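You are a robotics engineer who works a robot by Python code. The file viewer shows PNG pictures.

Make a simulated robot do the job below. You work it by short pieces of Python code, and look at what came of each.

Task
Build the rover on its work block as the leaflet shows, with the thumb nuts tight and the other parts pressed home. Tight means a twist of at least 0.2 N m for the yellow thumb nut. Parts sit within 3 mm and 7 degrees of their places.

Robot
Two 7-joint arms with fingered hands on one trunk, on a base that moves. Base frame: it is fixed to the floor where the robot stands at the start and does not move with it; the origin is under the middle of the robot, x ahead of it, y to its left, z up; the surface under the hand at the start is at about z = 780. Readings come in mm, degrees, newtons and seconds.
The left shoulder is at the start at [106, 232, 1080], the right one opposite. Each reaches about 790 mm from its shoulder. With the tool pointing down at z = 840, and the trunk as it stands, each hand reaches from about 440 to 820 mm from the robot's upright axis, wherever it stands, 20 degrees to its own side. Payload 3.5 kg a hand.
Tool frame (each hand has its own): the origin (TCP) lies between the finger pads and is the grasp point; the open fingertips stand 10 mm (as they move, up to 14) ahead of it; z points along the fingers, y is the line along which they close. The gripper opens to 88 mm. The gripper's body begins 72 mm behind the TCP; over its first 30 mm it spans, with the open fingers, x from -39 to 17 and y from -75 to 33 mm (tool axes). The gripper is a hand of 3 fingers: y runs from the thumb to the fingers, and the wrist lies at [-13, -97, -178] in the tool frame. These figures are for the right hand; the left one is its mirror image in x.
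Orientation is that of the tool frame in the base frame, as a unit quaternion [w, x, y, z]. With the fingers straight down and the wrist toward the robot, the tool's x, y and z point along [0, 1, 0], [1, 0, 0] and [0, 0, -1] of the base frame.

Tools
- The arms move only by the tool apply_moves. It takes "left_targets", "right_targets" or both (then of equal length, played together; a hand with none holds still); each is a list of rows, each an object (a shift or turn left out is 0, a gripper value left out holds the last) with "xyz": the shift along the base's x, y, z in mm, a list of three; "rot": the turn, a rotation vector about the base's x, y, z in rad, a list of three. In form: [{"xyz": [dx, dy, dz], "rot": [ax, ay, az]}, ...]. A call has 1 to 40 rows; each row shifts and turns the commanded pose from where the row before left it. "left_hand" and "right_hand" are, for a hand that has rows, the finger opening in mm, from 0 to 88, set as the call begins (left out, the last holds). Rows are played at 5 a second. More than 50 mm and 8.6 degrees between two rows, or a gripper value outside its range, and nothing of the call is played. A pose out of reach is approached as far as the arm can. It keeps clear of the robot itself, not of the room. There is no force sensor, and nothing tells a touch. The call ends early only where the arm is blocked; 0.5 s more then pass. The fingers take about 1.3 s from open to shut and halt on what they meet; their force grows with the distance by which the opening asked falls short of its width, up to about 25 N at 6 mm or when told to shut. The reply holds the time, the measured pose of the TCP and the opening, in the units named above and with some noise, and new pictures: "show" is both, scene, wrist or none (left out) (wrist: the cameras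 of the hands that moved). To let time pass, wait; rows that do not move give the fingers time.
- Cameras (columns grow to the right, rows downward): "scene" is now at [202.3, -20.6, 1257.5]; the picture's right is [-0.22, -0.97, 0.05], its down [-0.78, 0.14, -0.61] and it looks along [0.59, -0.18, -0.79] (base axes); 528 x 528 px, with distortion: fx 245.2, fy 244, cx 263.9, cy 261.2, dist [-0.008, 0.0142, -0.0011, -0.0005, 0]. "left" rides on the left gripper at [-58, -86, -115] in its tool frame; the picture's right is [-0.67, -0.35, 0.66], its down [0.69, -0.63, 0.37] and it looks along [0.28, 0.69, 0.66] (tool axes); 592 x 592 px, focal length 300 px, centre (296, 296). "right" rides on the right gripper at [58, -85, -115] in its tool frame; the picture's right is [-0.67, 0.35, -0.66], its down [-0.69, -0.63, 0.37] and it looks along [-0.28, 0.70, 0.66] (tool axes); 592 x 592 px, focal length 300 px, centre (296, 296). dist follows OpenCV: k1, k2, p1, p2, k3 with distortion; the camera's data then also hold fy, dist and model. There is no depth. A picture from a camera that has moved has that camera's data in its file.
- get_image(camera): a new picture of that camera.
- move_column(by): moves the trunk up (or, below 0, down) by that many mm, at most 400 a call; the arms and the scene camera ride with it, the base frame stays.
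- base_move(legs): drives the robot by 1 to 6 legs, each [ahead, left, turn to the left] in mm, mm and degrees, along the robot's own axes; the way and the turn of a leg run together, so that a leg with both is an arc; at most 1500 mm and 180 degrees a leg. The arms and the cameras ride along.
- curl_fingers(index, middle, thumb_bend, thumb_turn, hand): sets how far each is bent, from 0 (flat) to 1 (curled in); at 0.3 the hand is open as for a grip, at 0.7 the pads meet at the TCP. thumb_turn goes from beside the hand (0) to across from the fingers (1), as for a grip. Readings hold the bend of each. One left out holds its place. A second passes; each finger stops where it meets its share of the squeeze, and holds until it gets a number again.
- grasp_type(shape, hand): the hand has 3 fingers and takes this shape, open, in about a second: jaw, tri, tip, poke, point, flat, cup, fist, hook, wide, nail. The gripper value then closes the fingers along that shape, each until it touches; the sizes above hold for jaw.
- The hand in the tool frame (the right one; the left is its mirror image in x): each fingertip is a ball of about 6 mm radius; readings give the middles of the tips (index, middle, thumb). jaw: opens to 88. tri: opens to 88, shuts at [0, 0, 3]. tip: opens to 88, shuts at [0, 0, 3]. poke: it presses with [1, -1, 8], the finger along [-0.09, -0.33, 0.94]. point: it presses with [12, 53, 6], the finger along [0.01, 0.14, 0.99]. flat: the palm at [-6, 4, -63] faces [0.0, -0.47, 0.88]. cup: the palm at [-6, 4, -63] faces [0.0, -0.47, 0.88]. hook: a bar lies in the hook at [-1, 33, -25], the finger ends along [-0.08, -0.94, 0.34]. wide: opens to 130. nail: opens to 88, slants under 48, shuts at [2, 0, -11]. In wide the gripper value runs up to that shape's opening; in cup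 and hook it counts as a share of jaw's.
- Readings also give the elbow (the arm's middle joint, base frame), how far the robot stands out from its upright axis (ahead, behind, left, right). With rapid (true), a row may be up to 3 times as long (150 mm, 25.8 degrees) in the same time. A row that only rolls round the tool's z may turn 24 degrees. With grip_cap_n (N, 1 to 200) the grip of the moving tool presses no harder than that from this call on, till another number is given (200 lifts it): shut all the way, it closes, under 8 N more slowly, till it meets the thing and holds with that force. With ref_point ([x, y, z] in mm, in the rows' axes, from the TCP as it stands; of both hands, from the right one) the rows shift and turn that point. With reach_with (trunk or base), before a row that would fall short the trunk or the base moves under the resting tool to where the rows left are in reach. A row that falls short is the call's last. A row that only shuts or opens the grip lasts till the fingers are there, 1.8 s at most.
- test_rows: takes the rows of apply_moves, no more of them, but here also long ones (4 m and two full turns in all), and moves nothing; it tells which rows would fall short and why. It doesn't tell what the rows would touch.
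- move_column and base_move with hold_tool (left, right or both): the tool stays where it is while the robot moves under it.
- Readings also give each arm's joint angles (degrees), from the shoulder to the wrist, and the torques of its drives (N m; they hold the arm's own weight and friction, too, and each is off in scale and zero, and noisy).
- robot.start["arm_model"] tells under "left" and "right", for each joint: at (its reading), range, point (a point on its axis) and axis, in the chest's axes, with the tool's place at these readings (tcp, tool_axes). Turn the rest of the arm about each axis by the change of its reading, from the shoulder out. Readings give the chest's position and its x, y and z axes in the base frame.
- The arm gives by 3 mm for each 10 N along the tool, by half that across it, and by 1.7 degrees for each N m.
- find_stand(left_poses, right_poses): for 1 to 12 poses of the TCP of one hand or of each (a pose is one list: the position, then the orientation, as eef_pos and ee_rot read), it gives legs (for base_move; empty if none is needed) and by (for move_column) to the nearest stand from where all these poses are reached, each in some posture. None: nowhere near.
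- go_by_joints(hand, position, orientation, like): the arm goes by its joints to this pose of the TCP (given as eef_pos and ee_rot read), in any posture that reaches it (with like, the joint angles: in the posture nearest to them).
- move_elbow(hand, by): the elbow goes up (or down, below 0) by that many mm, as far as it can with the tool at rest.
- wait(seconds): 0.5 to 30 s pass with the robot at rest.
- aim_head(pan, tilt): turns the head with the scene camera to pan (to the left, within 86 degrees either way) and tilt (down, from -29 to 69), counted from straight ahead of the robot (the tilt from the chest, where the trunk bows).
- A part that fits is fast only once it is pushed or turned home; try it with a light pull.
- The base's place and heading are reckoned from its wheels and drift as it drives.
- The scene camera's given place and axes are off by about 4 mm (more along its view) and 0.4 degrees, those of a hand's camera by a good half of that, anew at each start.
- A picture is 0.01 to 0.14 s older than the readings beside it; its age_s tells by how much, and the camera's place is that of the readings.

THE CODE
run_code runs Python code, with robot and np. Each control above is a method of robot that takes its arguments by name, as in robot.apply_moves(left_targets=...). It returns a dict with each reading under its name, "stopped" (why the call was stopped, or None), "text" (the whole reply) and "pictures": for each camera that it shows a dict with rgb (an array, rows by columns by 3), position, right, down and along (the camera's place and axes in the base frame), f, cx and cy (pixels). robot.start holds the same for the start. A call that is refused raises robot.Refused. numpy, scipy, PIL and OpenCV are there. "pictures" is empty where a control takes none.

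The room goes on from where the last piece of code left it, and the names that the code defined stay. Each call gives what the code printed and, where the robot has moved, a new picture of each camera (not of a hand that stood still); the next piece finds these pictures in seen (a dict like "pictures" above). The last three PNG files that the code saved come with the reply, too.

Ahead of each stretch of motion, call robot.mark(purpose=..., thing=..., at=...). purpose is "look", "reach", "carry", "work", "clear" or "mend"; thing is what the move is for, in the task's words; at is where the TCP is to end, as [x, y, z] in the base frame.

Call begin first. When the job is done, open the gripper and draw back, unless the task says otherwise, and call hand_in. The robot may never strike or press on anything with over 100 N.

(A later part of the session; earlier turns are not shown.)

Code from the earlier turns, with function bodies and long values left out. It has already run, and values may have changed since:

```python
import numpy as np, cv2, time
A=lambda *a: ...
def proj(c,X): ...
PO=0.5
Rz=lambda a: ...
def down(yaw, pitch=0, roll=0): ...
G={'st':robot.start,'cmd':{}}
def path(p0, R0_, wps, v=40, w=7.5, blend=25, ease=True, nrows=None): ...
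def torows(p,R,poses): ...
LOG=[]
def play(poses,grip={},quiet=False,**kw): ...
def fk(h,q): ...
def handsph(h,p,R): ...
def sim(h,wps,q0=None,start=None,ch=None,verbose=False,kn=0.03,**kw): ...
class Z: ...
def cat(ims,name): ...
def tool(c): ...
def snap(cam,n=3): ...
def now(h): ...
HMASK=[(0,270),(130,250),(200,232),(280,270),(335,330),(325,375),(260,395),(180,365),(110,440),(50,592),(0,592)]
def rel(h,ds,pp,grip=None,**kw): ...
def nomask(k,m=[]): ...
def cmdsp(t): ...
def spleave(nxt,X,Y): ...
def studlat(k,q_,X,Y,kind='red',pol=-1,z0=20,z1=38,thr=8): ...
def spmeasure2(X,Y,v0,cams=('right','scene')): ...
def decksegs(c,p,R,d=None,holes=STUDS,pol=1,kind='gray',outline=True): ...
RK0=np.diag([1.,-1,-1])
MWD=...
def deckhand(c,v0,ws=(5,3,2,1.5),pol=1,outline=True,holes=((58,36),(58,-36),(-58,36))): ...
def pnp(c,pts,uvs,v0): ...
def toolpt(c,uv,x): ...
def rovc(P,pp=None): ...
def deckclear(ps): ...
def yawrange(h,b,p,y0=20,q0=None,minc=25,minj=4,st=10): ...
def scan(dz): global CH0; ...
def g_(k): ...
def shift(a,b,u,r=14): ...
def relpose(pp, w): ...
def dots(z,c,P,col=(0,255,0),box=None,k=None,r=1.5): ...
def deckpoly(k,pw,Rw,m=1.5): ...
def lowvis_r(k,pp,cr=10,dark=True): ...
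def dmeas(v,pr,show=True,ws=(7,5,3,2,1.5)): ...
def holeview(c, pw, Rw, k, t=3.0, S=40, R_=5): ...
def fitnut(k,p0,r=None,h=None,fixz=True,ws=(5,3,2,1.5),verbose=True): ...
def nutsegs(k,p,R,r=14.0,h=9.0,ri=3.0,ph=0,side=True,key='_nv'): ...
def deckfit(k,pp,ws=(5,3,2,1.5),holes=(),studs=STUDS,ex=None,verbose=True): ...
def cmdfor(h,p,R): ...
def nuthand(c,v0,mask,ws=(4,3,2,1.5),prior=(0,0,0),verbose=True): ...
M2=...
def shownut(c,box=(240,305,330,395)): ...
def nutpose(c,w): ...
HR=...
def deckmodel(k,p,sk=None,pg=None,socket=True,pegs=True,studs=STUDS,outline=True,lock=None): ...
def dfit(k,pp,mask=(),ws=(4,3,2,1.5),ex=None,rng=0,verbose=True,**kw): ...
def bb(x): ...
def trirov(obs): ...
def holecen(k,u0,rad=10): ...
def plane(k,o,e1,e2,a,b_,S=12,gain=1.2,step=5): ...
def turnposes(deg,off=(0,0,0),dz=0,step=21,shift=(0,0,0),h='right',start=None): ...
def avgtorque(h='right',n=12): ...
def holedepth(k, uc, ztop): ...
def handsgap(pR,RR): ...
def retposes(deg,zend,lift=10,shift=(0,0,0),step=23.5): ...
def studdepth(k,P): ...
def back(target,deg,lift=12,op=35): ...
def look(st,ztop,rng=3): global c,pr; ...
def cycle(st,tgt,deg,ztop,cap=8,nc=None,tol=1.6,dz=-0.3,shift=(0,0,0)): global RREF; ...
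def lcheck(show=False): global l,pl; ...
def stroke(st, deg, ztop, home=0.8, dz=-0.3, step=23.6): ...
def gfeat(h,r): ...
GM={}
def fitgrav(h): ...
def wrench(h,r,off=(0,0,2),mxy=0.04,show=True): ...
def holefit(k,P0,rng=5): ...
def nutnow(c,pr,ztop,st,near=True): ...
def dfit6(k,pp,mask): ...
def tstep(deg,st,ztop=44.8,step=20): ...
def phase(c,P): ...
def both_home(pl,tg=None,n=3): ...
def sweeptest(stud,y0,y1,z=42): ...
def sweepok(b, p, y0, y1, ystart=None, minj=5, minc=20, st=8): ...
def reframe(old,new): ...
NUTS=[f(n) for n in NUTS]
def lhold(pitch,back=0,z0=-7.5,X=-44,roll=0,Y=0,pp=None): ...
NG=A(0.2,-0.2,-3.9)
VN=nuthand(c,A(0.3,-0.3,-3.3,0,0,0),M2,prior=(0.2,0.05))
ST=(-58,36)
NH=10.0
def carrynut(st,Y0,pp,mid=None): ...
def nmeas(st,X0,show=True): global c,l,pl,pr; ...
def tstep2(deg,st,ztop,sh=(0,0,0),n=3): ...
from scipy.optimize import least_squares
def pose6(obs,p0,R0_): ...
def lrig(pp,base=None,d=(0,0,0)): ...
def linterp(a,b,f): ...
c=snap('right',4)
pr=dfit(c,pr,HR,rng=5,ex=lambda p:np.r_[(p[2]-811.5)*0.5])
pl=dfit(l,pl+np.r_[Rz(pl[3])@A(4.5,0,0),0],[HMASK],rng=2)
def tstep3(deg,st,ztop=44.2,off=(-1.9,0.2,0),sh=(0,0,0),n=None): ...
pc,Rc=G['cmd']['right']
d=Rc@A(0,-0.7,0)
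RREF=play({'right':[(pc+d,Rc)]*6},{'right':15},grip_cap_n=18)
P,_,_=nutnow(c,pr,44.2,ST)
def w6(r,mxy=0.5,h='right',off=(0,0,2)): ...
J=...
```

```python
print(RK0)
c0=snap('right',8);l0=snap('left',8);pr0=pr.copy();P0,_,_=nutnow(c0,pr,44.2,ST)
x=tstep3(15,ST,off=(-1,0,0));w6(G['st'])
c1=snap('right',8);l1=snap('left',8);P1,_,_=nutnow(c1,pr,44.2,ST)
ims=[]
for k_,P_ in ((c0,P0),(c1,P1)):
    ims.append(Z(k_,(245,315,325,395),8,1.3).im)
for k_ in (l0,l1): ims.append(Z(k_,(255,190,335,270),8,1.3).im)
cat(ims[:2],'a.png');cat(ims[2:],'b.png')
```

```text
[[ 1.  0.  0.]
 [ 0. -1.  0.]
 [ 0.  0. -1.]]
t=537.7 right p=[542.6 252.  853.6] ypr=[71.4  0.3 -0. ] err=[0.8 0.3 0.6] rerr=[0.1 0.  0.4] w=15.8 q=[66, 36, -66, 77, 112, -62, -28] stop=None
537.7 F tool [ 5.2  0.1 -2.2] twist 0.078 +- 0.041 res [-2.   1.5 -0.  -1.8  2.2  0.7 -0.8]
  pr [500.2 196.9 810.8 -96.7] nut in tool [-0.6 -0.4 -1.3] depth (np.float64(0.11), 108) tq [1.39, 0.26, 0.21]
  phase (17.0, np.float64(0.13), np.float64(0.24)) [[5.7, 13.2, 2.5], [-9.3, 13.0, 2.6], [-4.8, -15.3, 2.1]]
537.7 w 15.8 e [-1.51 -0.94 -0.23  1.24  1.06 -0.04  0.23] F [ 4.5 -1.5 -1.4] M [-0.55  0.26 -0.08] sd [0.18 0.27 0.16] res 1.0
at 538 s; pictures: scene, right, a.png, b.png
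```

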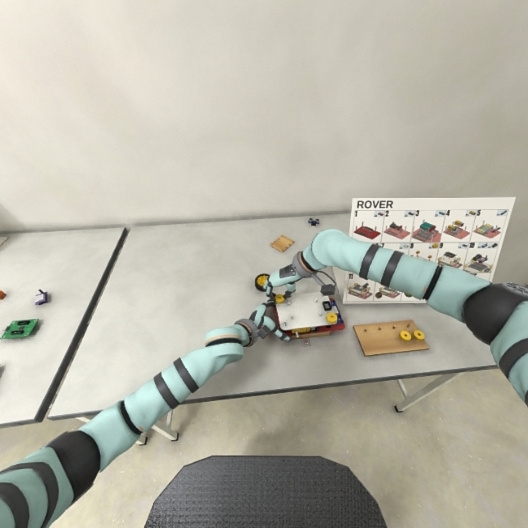

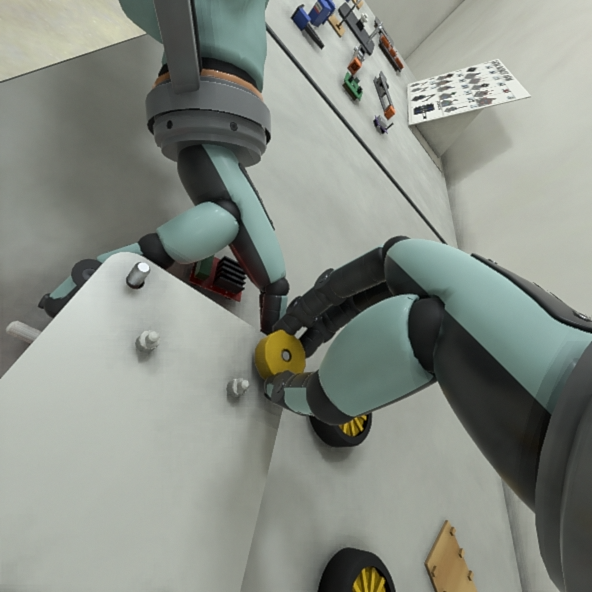

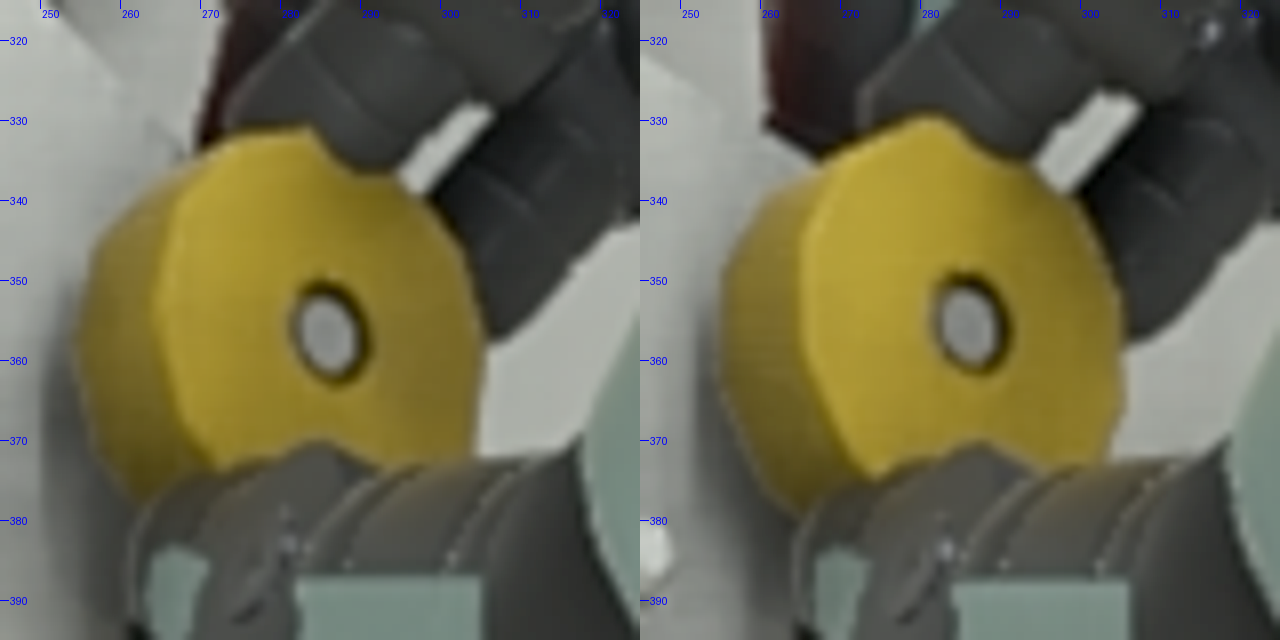

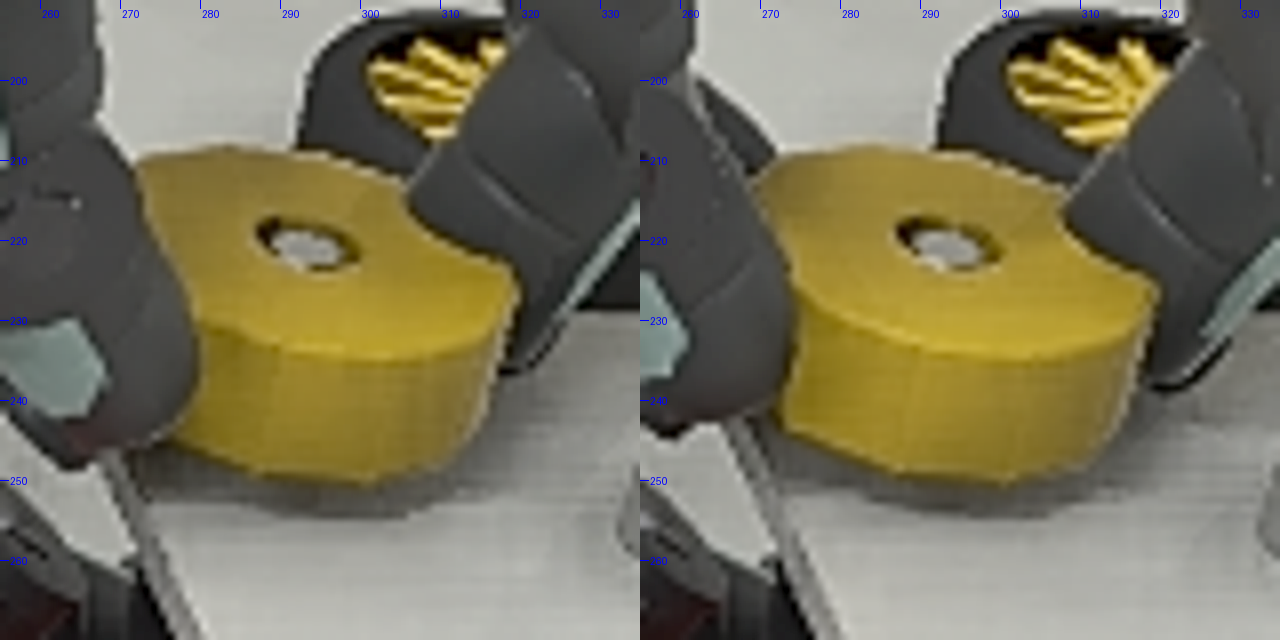

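```python
r=play({'right':[G['cmd']['right']]},{'right':31},grip_cap_n=18);wrench('right',r)
HP={}
def keep(tag,st,ztop=44.2,n=10):
    k=snap('right',n);P,o,dep=nutnow(k,pr,ztop,st,near=False);HP[tag]=(k,P);return k,P,o,dep
o,dep=look(ST,44.2);k,P,o,dep=keep('n2_71',ST);print(o,dep,phase(k,P))
l=snap('left',12);HP['n2_left']=(l,rovc((-58,36,44.2),pl))
u=proj(k,P).round().astype(int);z1=Z(k,(u[0]-12,u[1]-12,u[0]+13,u[1]+13),30,1.1)
u=proj(l,HP['n2_left'][1]).round().astype(int);z2=Z(l,(u[0]-12,u[1]-12,u[0]+13,u[1]+13),30,1.1)
cat([z1.im,z2.im],'a.png')
u=proj(k,P).round().astype(int);print(k['rgb'][u[1]-8:u[1]+9,u[0]-8:u[0]+9,2]);print(k['rgb'][u[1]-8:u[1]+9,u[0]-8:u[0]+9,0])
```

```text
t=538.9 right p=[542.2 253.5 853.9] ypr=[71.4  0.1  0.1] err=[0.4 1.8 0.8] rerr=[-0.   0.1  0.3] w=31.2 q=[66, 36, -66, 77, 112, -62, -28] stop=None
538.9 F tool [-0.1 -0.1 -0.4] twist -0.029 +- 0.041 res [ 0.1 -0.6  0.2 -0.9  0.4 -0.2 -0. ]
  pr [500.7 198.  811.1 -96.5] nut in tool [-1.5 -0.5 -1.5] depth (np.float64(0.05), 138) tq [0.36, 0.29, -0.04]
[-1.51 -0.52 -1.47] (np.float64(0.05), 133) (18.0, np.float64(0.09), np.float64(0.2))
[[ 33  33  35  39  29  30  47  45  31  32  30  25  23  24  25  25  24]
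 [ 32  33  39  47  25   8   5   1   3  22  31  29  25  24  25  25  24]
 [ 33  37  36  31   8   0   0   0   0   0  20  35  31  26  26  26  25]
 [ 34  39  38  31  32  40  49  38   6   0   0  27  36  29  27  26  24]
 [ 36  44  46  34  50  92 114 108  70  24   0   4  35  32  28  27  26]
 [ 36  48  56  43  71 113 121 122 121  89  17   0  25  35  29  26  26]
 [ 37  49  56  51  98 120 120 120 129 125  52   0  11  38  30  26  25]
 [ 35  45  49  50 101 120 119 119 125 128  80   8   3  42  32  26  25]
 [ 36  46  49  43  90 119 121 120 125 126  82  12   0  35  32  27  26]
 [ 34  44  50  37  73 118 126 123 126 126  80  12   2  33  32  27  26]
 [ 32  38  46  47  49  95 124 127 129 125  64   3   3  31  30  26  25]
 [ 32  35  43  56  40  49 103 120 123 106  37   0  14  35  30  26  25]
 [ 31  32  36  47  43  23  35  51  54  39   2   2  27  35  30  27  25]
 [ 29  30  30  36  39  35  16   9   9   0   1  22  37  31  27  26  25]
 [ 30  30  30  32  35  40  38  19  12  12  25  36  35  27  26  26  26]
 [ 30  29  30  30  30  34  38  39  40  36  32  30  26  24  25  25  25]
 [ 30  28  27  27  25  28  28  30  29  27  25  23  24  25  26  24  24]]
[[165 164 165 164 148 142 156 153 143 148 148 142 138 137 136 133 130]
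 [161 161 163 158 122  92  82  78  86 118 138 142 138 137 136 133 130]
 [161 160 148 122  76  44  28  20  31  64 107 137 141 139 137 134 131]
 [160 157 136 101  77  69  69  55  29  22  61 114 139 140 138 135 131]
 [161 158 134  90  81 108 123 114  79  44  28  73 129 140 138 135 132]
 [159 157 137  90  92 121 124 124 124  98  43  48 109 137 137 134 132]
 [158 155 132  92 114 125 122 122 131 130  68  34  84 134 136 133 131]
 [154 148 121  88 116 124 121 121 128 132  92  41  67 132 136 132 130]
 [154 149 124  83 106 124 124 123 128 130  93  42  60 122 134 131 130]
 [152 150 132  86  95 126 129 126 129 130  92  44  63 120 133 131 129]
 [150 148 138 109  82 110 130 131 133 131  81  40  69 121 131 129 127]
 [150 149 145 136  92  79 119 131 132 120  63  45  89 131 133 129 127]
 [150 148 146 143 119  77  73  80  80  69  46  68 115 136 135 130 127]
 [147 146 144 144 136 116  83  65  60  52  69 107 137 136 133 130 128]
 [147 147 146 146 145 142 131 102  90  93 115 137 141 134 131 130 129]
 [148 147 146 146 144 146 147 142 140 136 137 137 134 131 130 129 127]
 [148 146 144 143 140 142 141 141 139 136 133 132 132 131 131 127 126]]
at 539 s; pictures: scene, right, a.png
```

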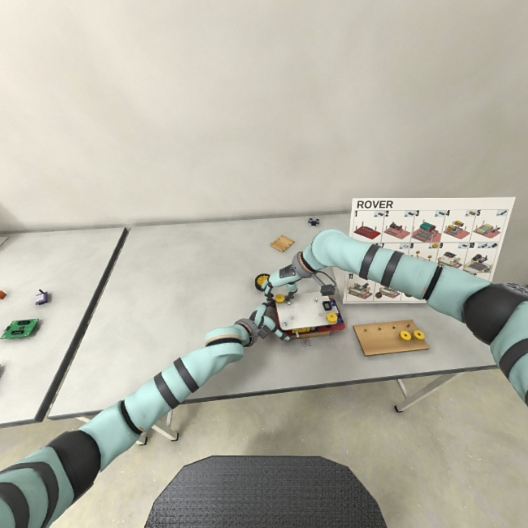

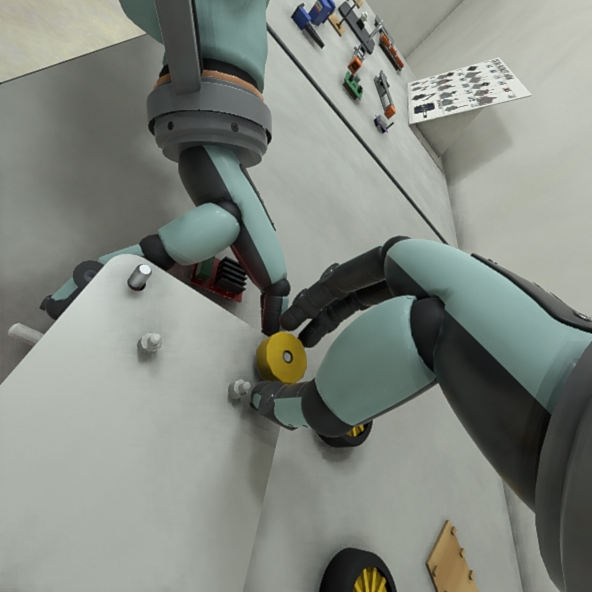

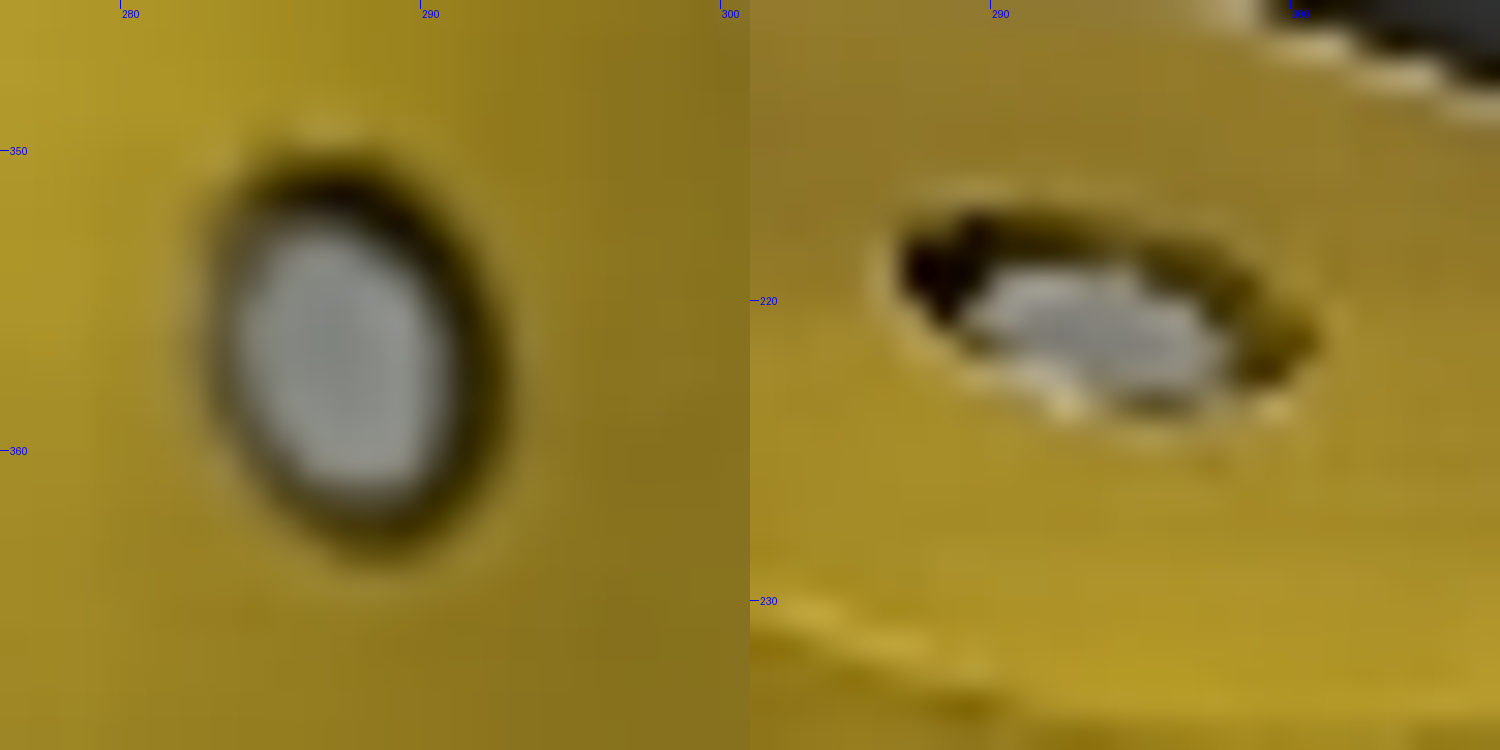

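```python
from scipy.ndimage import gaussian_filter
def depthfit(k,P,d0=0.3,fix=None,show=False,rad=9,ss=6):
    u0=proj(k,P).round().astype(int);xs=np.arange(u0[0]-rad,u0[0]+rad+1);ys=np.arange(u0[1]-rad,u0[1]+rad+1)
    I=k['rgb'][ys[0]:ys[-1]+1,xs[0]:xs[-1]+1].astype(float);n=len(xs)
    o=(np.arange(ss)+0.5)/ss-0.5;X=(xs[:,None]+o).ravel()+PO;Y=(ys[:,None]+o).ravel()+PO;XX,YY=np.meshgrid(X,Y)
    f=k['f'];D=A(k['along'])+((XX-k['cx'])/f)[...,None]*A(k['right'])+((YY-k['cy'])/f)[...,None]*A(k['down']);D/=-D[...,2:3]
    C=A(k['position']);Q0=(C+D*(C[2]-P[2]))[...,:2]-P[:2];V=D[...,:2];px=np.linalg.norm(C-P)/f/ss
    sm=lambda t:np.clip(t/(px*1.5)+0.5,0,1)
    gx=(XX-XX.mean())/rad;gy=(YY-YY.mean())/rad
    def basis(w):
        Q=Q0-w[:2];hole=sm(w[4]-np.linalg.norm(Q,axis=-1));top_=sm(w[3]-np.linalg.norm(Q+V*w[2],axis=-1))
        rb=2.8;ch=top_
        for t in np.linspace(0.25,1,4): ch=np.maximum(ch,sm(w[3]+(rb-w[3])*t-np.linalg.norm(Q+V*(w[2]+(rb-w[3])*t),axis=-1)))
        for t in (0.4,0.8,1.3,2): ch=np.maximum(ch,sm(rb-np.linalg.norm(Q+V*(w[2]+rb-w[3]+t),axis=-1)))
        R_=[1-hole,hole*top_,hole*(ch-top_),hole*(1-ch)];B=[]
        for i,m in enumerate(R_): B+=[m] if i==1 else [m,m*gx,m*gy]
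        out=[]
        for m in B:
            g=gaussian_filter(m,abs(w[5])*ss,mode='nearest');g=g+w[6]*(g-gaussian_filter(g,1.2*ss,mode='nearest'))
            out.append(g.reshape(n,ss,n,ss).mean((1,3)).ravel())
        return np.array(out).T
    Yl=(I@A(0.3,0.59,0.11)).ravel()[:,None]
    def res(w,ret=False):
        w=w.copy()
        if fix: w[3],w[4]=fix
        B=basis(w);co=np.linalg.solve(B.T@B+1e-3*np.eye(B.shape[1]),B.T@Yl)
        return (B@co) if ret else (B@co-Yl).ravel()
    s_=least_squares(res,A(0,0,d0,2.1,3.15,0.5,0.3),diff_step=None,x_scale=0.1,jac='3-point' if 0 else (lambda w:np.stack([(res(w+e*0.02)-res(w-e*0.02))/0.04 for e in np.eye(7)],1)),max_nfev=25)
    w=s_.x.copy()
    if fix: w[3],w[4]=fix
    print('depth %.3f rt %.2f rh %.2f blur %.2f sharp %.2f xy'%tuple(w[2:]),w[:2].round(2),'rms %.1f'%np.sqrt(np.mean(s_.fun**2)),'tan %.2f'%np.linalg.norm(V.mean((0,1))))
    return w
for k_,P_ in ((c0,P0),(c1,P1),HP['n2_71'],HP['n2_left']): depthfit(k_,P_)
```

```text
depth 0.395 rt 2.09 rh 3.25 blur 0.55 sharp 0.64 xy [0.25 0.08] rms 3.8 tan 0.92
depth 0.323 rt 2.14 rh 3.20 blur 0.62 sharp 0.27 xy [0.17 0.01] rms 4.6 tan 0.93
depth 0.302 rt 2.12 rh 3.25 blur 0.58 sharp 0.52 xy [ 0.2  -0.05] rms 3.8 tan 0.93
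depth -0.328 rt 2.26 rh 3.43 blur 0.70 sharp 0.59 xy [ 1.05 -0.6 ] rms 9.7 tan 2.09
at 539 s; pictures: none, as the robot has not moved
```

```python
print(NUTS,NG,NH,VN)
pc,Rc=G['cmd']['right']
robot.mark(purpose='reach',thing='thumb nut',at=list(A(NUTS[2])-A(0,0,3.9)))
p1=rovc((58,-36,44+20),pr);p2,R2=cmdfor('right',p1,down(120))
wr=[(pc+A(0,0,24),Rc),(p2+A(0,0,2),R2),(p2,R2)]
sim('right',wr,blend=12);ps=path(pc,Rc,wr,v=32,blend=12)
print(robot.test_rows(right_targets=torows(pc,Rc,ps))['text'].split('right fingertips')[0],len(ps))
r=play({'right':ps},{'right':42})
c=snap('right',10);pr=dfit(c,pr,HR,rng=5,ex=lambda p:np.r_[(p[2]-811.5)*0.5])
P=holefit(c,rovc((58,-36,44.2),pr));HP['n1_a']=(c,P);depthfit(c,P);print(studdepth(c,P))
P2=holefit(c,rovc((-58,36,44.2),pr));print(proj(c,P2))
u=proj(c,P).round().astype(int);Z(c,(u[0]-12,u[1]-12,u[0]+13,u[1]+13),30,1.1).save('a.png')
```

```text
[array([381.73,  42.42, 797.6 ]), array([383.17,  -1.61, 801.76]), array([385.29, -40.99, 801.1 ]), array([379.05, -75.56, 801.33])] [ 0.2 -0.2 -3.9] 10.0 [ 0.37 -0.55 -4.14  1.05  1.11  1.27]
sim right rows 9 ok True clear leaf/wall/table [105. 415. 135.] jointmargin 22 q [  61.   44.  -55.   76.  142. -109.  -61.] elbow [ 246.  -29. 1081.]
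every row is in reach
 9
t=541.4 right p=[456.1 143.6 874.3] ypr=[119.9  -0.1  -0.4] err=[-1.8  1.  -0. ] rerr=[ 0.  -0.3  0.2] w=39.7 q=[64, 47, -61, 78, 143, -104, -64] stop=None
fit [497.31 196.13 812.21 -96.59] n 47 / 98 med 0.15 sd [0.21 0.19 0.32 0.08]
depth 0.284 rt 2.17 rh 3.31 blur 0.50 sharp 0.26 xy [-0.11  0.15] rms 5.1 tan 0.79
(np.float64(-0.06), 178)
[406.28 413.01]
at 541 s; pictures: scene, right, a.png
```

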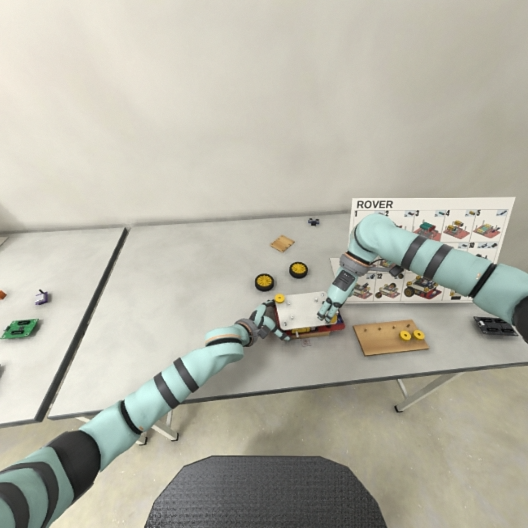

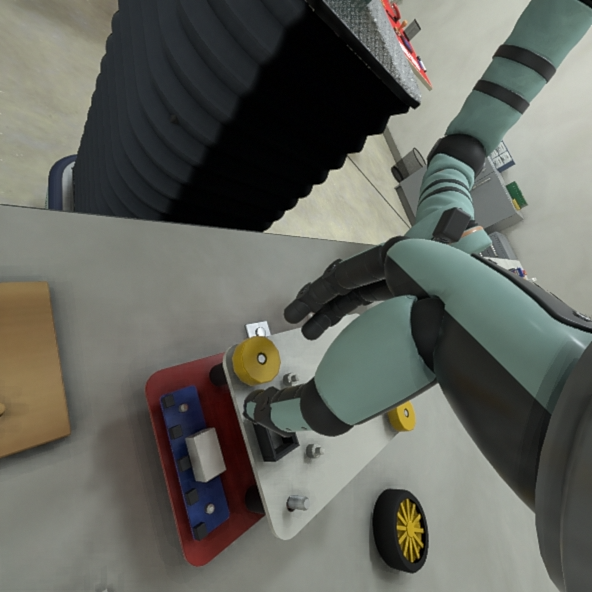

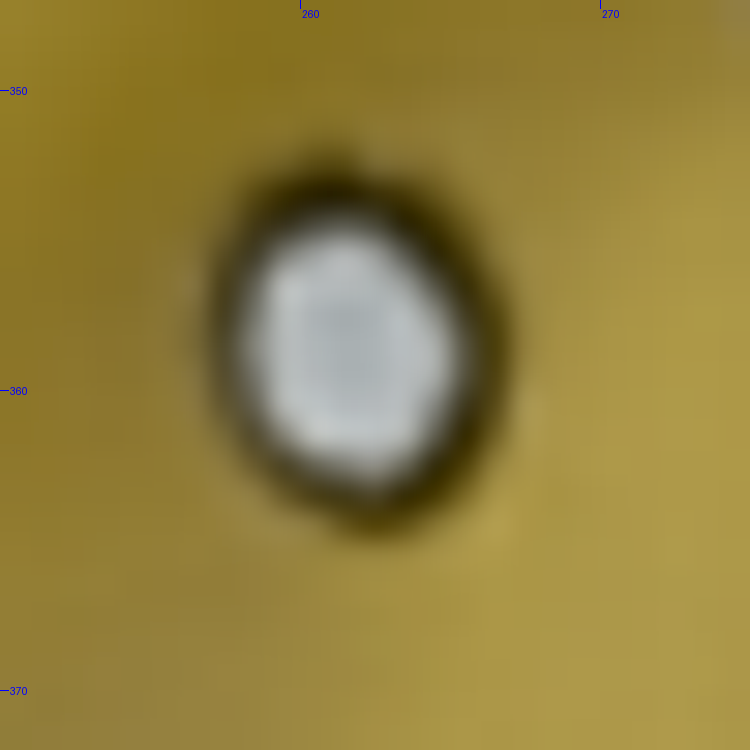

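```python
HP['n2_far']=(c,P2);HP['n2_c0']=(c0,P0);HP['n2_c1']=(c1,P1)
for t in ('n1_a','n2_71','n2_c0','n2_c1','n2_far'):
    print(t,end=' ');depthfit(*HP[t],fix=(2.13,3.26),rad=8)
pc,Rc=G['cmd']['right'];Rt=down(160);pt=A(NUTS[2])-Rt@NG
p2,R2=cmdfor('right',pt+A(0,0,22),Rt)
wr=[(pc*0.35+p2*0.65*A(1,1,0)+A(0,0,868*0.65),R2),(p2+A(0,0,12),R2),(p2,R2)]
sim('right',wr,blend=20);ps=path(pc,Rc,wr,v=36,blend=20)
print(robot.test_rows(right_targets=torows(pc,Rc,ps))['text'].split('right fingertips')[0],len(ps))
r=play({'right':ps})
c=snap('right',5);Ph=holefit(c,A(NUTS[2]),rng=7);w=fitnut(nomask(c,MWD),Ph,r=1,h=1);print(Ph,w)
p,R=tool(c);print('nut in tool',(R.T@(w[:3]-p)).round(1))
bx=(200,300,330,430);z=Z(c,bx,7,1.2)
for s_ in nutsegs(c,w[:3],np.eye(3),w[4],w[5],w[6],w[3]): dots(z,c,s_[0],(255,0,0),box=bx,k=7)
z.save('a.png')
```

```text
n1_a depth 0.351 rt 2.13 rh 3.26 blur 0.48 sharp 0.24 xy [-0.11  0.18] rms 5.5 tan 0.79
n2_71 depth 0.312 rt 2.13 rh 3.26 blur 0.59 sharp 0.64 xy [ 0.2  -0.05] rms 4.0 tan 0.93
n2_c0 depth 0.408 rt 2.13 rh 3.26 blur 0.57 sharp 0.73 xy [0.26 0.08] rms 3.9 tan 0.92
n2_c1 depth 0.307 rt 2.13 rh 3.26 blur 0.59 sharp 0.40 xy [ 0.16 -0.01] rms 4.7 tan 0.93
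n2_far depth 0.559 rt 2.13 rh 3.26 blur 0.41 sharp 0.50 xy [0.22 0.55] rms 12.4 tan 1.79
sim right rows 10 ok True clear leaf/wall/table [ 73. 409.  84.] jointmargin 10 q [  60.   54.  -68.   64.  145. -131. -107.] elbow [ 214.  -64. 1097.]
every row is in reach
 10
t=543.9 right p=[387.9 -41.2 819.2] ypr=[159.9  -0.    0.2] err=[ 0.9  0.5 -0.1] rerr=[-0.  -0.1  0.1] w=39.8 q=[57, 54, -61, 65, 144, -136, -102] stop=None
nut [384.78 -42.   801.11  17.41  12.74   8.27   3.12] score 0.37
[384.68 -41.85 801.1 ] [384.78 -42.   801.11  17.41  12.74   8.27   3.12]
nut in tool [ 1.7  2.6 18.1]
at 544 s; pictures: scene, right, a.png
```

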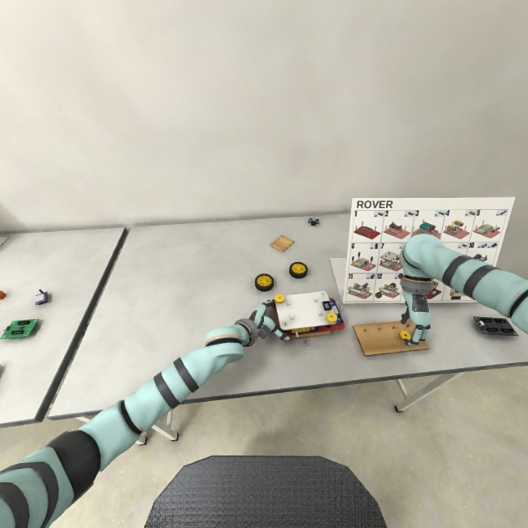

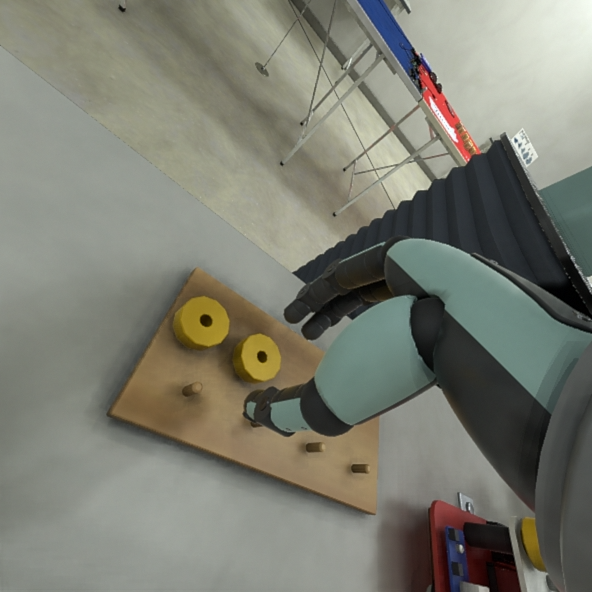

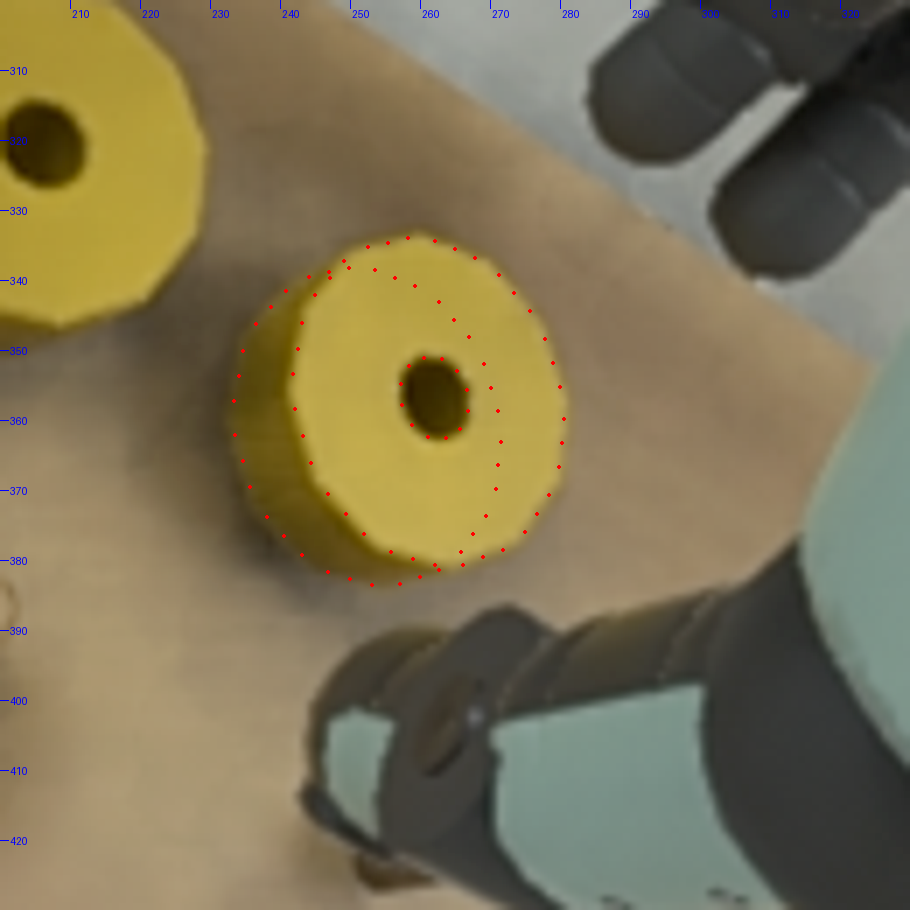

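```python
pc,Rc=G['cmd']['right'];d=Rc@A(2.0,2.8,0)
r=play({'right':[(pc+d*0.5+A(0,0,-4),Rc),(pc+d+A(0,0,-11),Rc),(pc+d+A(0,0,-18),Rc),(pc+d+A(0,0,-22),Rc)]});wrench('right',r)
c=snap('right',5);Ph=holefit(c,w[:3],rng=4);p,R=tool(c);print('nut in tool',(R.T@(Ph-p)).round(1),p)
v=nuthand(c,A(*(R.T@(Ph-p)),0,0,0),MWD,prior=(0.3,0.3,0))
Z(c,(235,290,345,410),7,1.2).save('a.png')
```

```text
t=545.2 right p=[384.1 -42.8 798.9] ypr=[160.   -0.    0.3] err=[ 0.5 -0.2  1.7] rerr=[-0.1 -0.2  0.3] w=39.8 q=[54, 52, -60, 62, 140, -134, -106] stop=None
545.2 F tool [ 0.1 -1.   1.1] twist -0.027 +- 0.035 res [-1.9  2.   0.5  1.8 -0.4  0.7 -0.3]
nut in tool [-0.5  0.3 -2.2] [384.13 -42.78 798.93]
nut in hand [ 0.5  -1.08 -3.97 -0.12 -0.11  8.01] score 0.34 n 63
at 545 s; pictures: scene, right, a.png
```

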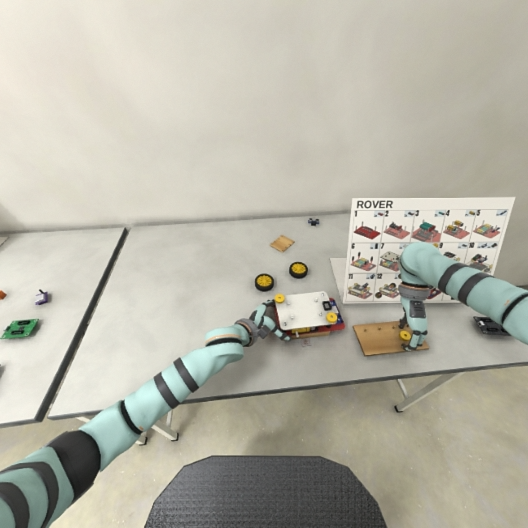

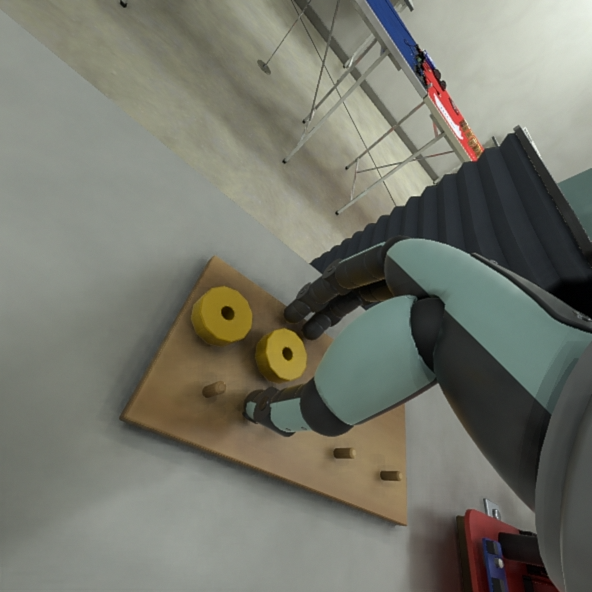

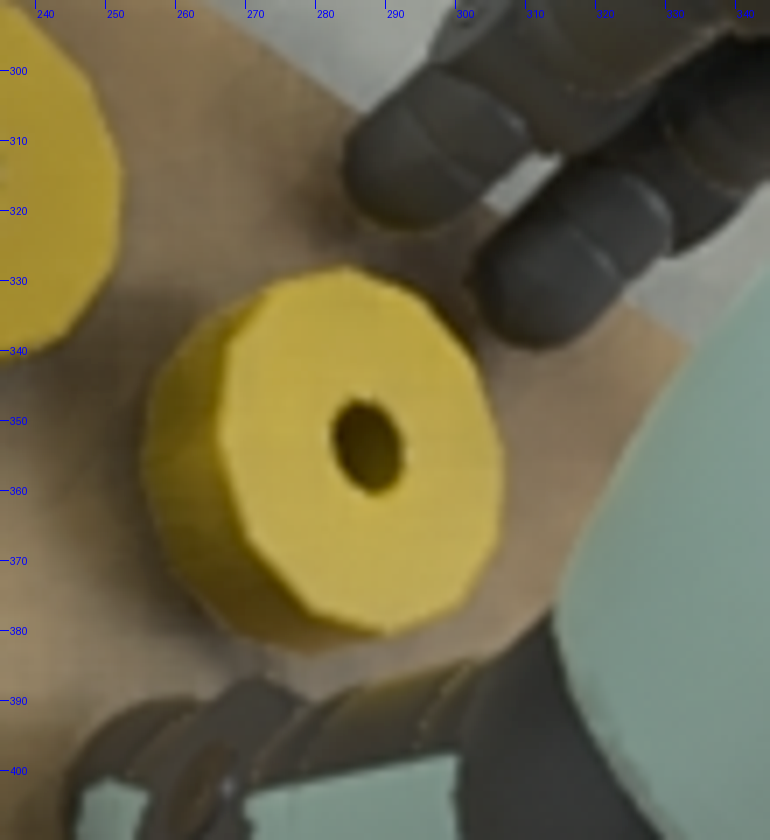

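```python
r=play({'right':[G['cmd']['right']]},{'right':12},grip_cap_n=8)
pc,Rc=G['cmd']['right'];ST=(-58,-36)
robot.mark(purpose='carry',thing='thumb nut',at=list(rovc((*ST,44),pr)))
r=play({'right':[(pc+A(0,0,z),Rc) for z in (2,6,13,20)]},grip_cap_n=10)
c=snap('right',6);VN=nuthand(c,A(0.3,-0.6,-3.6,0,0,8),M2,prior=(0.3,0.1,0))
bx=(235,290,345,410);z=Z(c,bx,7,1.2)
for s_ in G['segs']: dots(z,c,s_[0],(255,0,0),box=bx,k=7)
z.save('a.png')
ps,pt=carrynut(ST,235,pr);print(len(ps),pt,[handsgap(*p_) for p_ in ps])
```

```text
t=545.9 right p=[384.  -43.1 799.3] ypr=[160.   -0.1   0.3] err=[ 0.3 -0.5  2.1] rerr=[-0.1 -0.2  0.3] w=21.2 q=[54, 52, -60, 62, 140, -134, -106] stop=None
t=547.2 right p=[382.8 -43.1 817.2] ypr=[159.9  -0.1   0.3] err=[-0.9 -0.5 -0.1] rerr=[-0.1 -0.2  0.1] w=20.4 q=[56, 54, -61, 66, 144, -135, -103] stop=None
nut in hand [-1.18 -0.09 -4.68 -0.35  1.87 10.86] score 0.55 n 46
sim right rows 14 ok True clear leaf/wall/table [ 83. 427.  98.] jointmargin 15 q [  88.   15.  -92.   70.  142. -136. -126.] elbow [ 349.  133. 1144.]
every row is in reach

14 [469.61 257.07 866.53] [288, 282, 264, 245, 229, 207, 175, 143, 112, 85, 57, 33, 18, 12]
at 547 s; pictures: scene, right, a.png
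```

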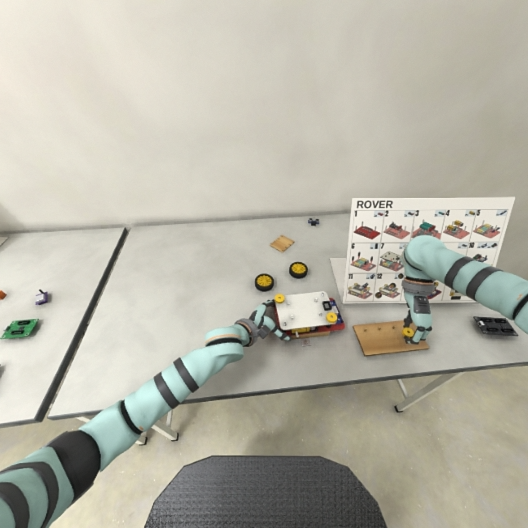

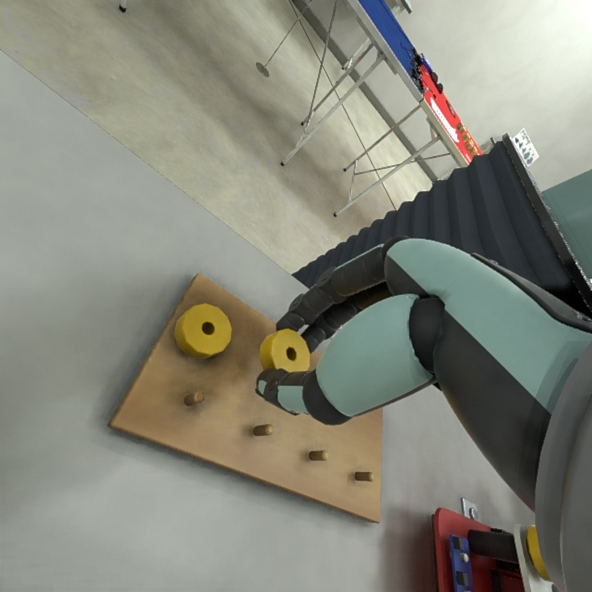

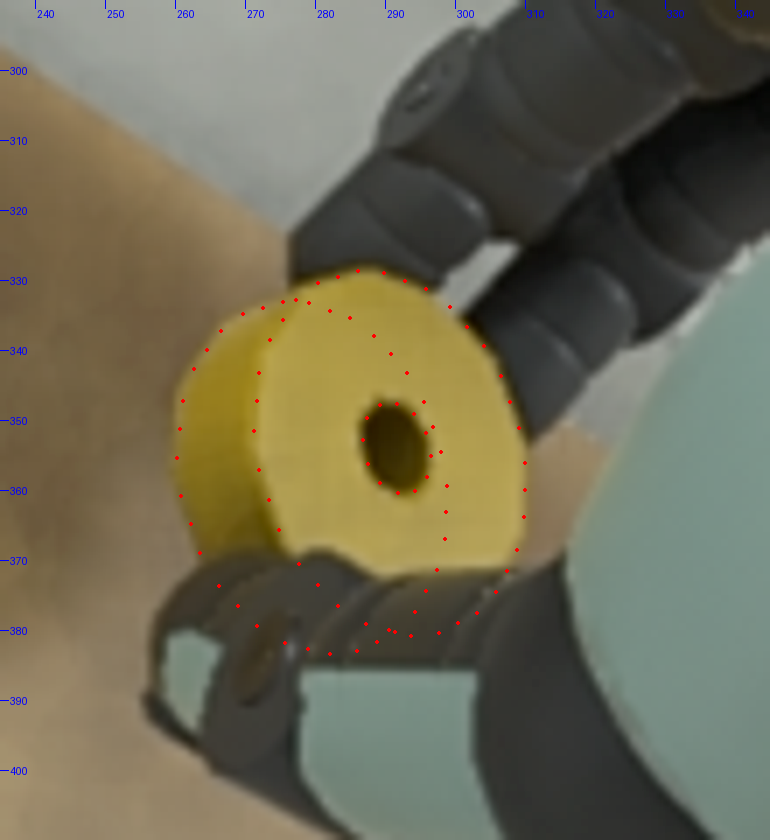

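```python
pLn,RLn=now('left')
def gapd(pR,RR):
    m=(1e9,)
    for i,(a,ra) in enumerate(handsph('right',pR,RR)+[(pR+RR@A(-13,-97,-178),57)]):
        for j,(b_,rb) in enumerate(handsph('left',pLn,RLn)[1:]+[(pLn+RLn@A(13,-97,-178),57)]): m=min(m,(round(np.linalg.norm(a-b_)-ra-rb),i,j+1))
    return m
for y in range(245,-36,-20): print(y,gapd(rovc((*ST,43),pr),down(y)),gapd(rovc((*ST,55),pr),down(y)))
print('left cam in rover',((l['position']-pl[:3])@Rz(pl[3])).round(0))
```

```text
245 (1, 4, 6) (5, 4, 6)
225 (12, 4, 6) (16, 4, 6)
205 (16, 0, 2) (24, 3, 6)
185 (16, 0, 2) (21, 3, 6)
165 (16, 0, 2) (19, 3, 6)
145 (16, 0, 2) (18, 1, 6)
125 (16, 0, 2) (16, 1, 6)
105 (11, 1, 4) (17, 1, 6)
85 (8, 1, 4) (17, 1, 4)
65 (9, 1, 4) (17, 1, 4)
45 (12, 1, 4) (21, 1, 4)
25 (16, 0, 2) (26, 0, 2)
5 (16, 0, 2) (26, 0, 2)
-15 (11, 4, 6) (15, 4, 6)
-35 (-1, 4, 6) (4, 4, 6)
left cam in rover [-111.  -85.  107.]
at 547 s; pictures: none, as the robot has not moved
```

```python
SO=A(0,0,0)
ps,pt=carrynut(ST,226,pr)
r=play({'right':ps})
l=snap('left',4);pl=dfit(l,pl,[HMASK],rng=0,verbose=True)
X=nmeas(ST,59)
```

```text
sim right rows 13 ok True clear leaf/wall/table [ 83. 420.  98.] jointmargin 14 q [  88.   15.  -91.   66.  146. -136. -120.] elbow [ 349.  135. 1142.]
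every row is in reach

t=550.5 right p=[469.2 259.7 868.1] ypr=[-134.2    0.1   -0.2] err=[-0.6  2.2  1.5] rerr=[ 0.2  0.  -0.1] w=19.2 q=[87, 16, -89, 68, 146, -139, -117] stop=None
fit [501.94 199.66 809.79 -97.01] n 30 / 98 med 0.2 sd [0.07 0.16 0.1  0.08]
pr [499.1 199.  811.7 -96.6] 75 pl [501.9 199.7 809.8 -97. ] offset [ 0.2  -2.6  59.96] [0.09, 0.09] right only [ 0.15 -2.2  60.48]
at 550 s; pictures: scene, right, a.png
```

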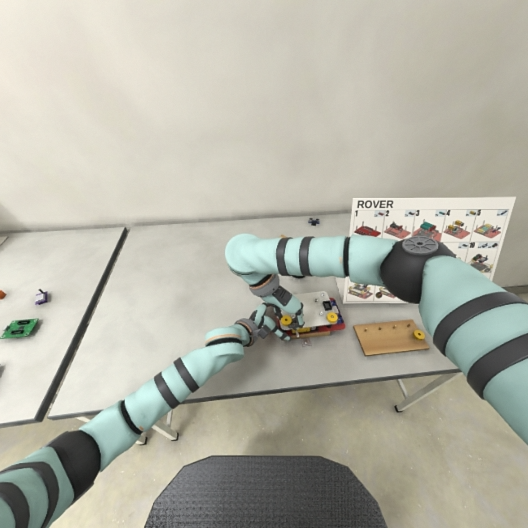

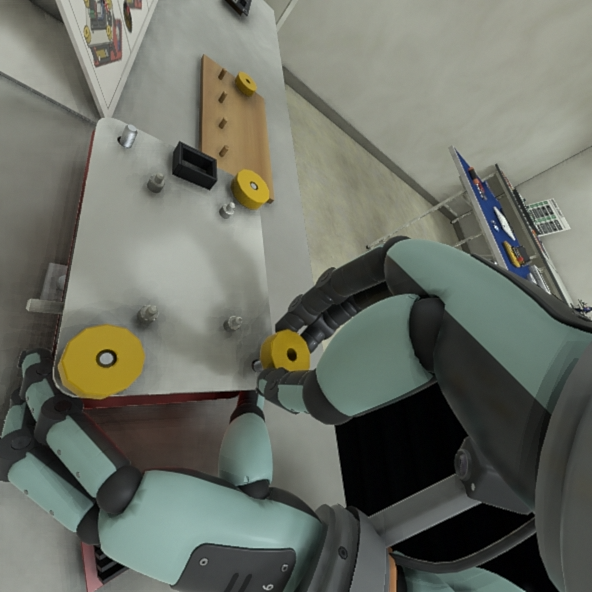

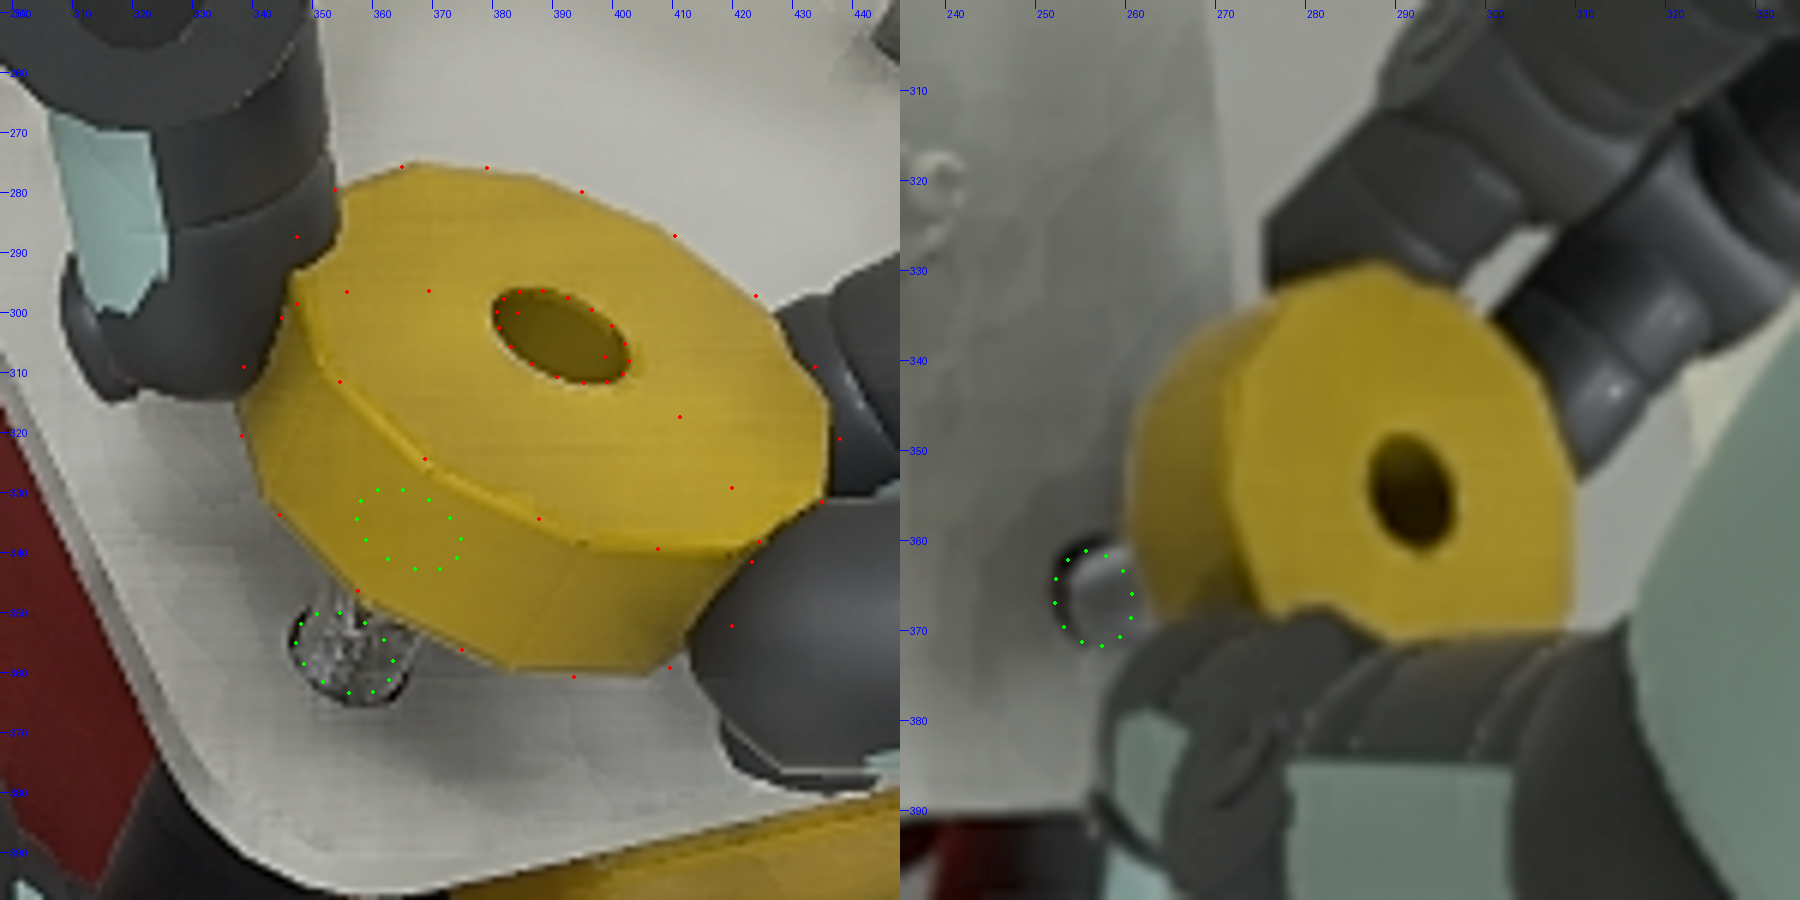

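```python
HP['n1_b']=(c,holefit(c,rovc((58.3,-36.4,44.2),pr)));HP['n2_b']=(c,holefit(c,rovc((-57.7,35.6,44.2),pr)))
for t in ('n1_b','n2_b'): print(t,end=' ');depthfit(*HP[t],fix=(2.13,3.26),rad=8 if t=='n1_b' else 12)
SO=A(0.4,-0.6,0)
r=rel('right',[(0.1,1.0,-2),(0.2,1.9,-4.3)],pr)
X=nmeas(ST,55.6)
```

```text
n1_b depth 0.412 rt 2.13 rh 3.26 blur 0.47 sharp 0.63 xy [-0.3  -0.15] rms 3.6 tan 1.43
n2_b depth 0.226 rt 2.13 rh 3.26 blur 0.52 sharp -0.11 xy [-0.01 -0.04] rms 5.2 tan 0.30
t=551.4 right p=[470.5 260.2 862.5] ypr=[-134.2   -0.1   -0.3] err=[-1.2  3.1  0.2] rerr=[ 0.4 -0.  -0.1] w=19.2 q=[86, 15, -88, 67, 145, -139, -118] stop=None
pr [498.  199.5 810.8 -96.6] 73 pl [502.2 199.3 809.6 -96.7] offset [-0.56  0.41 55.23] [0.36, 0.36] right only [-0.38  0.66 55.8 ]
at 551 s; pictures: scene, right, a.png
```

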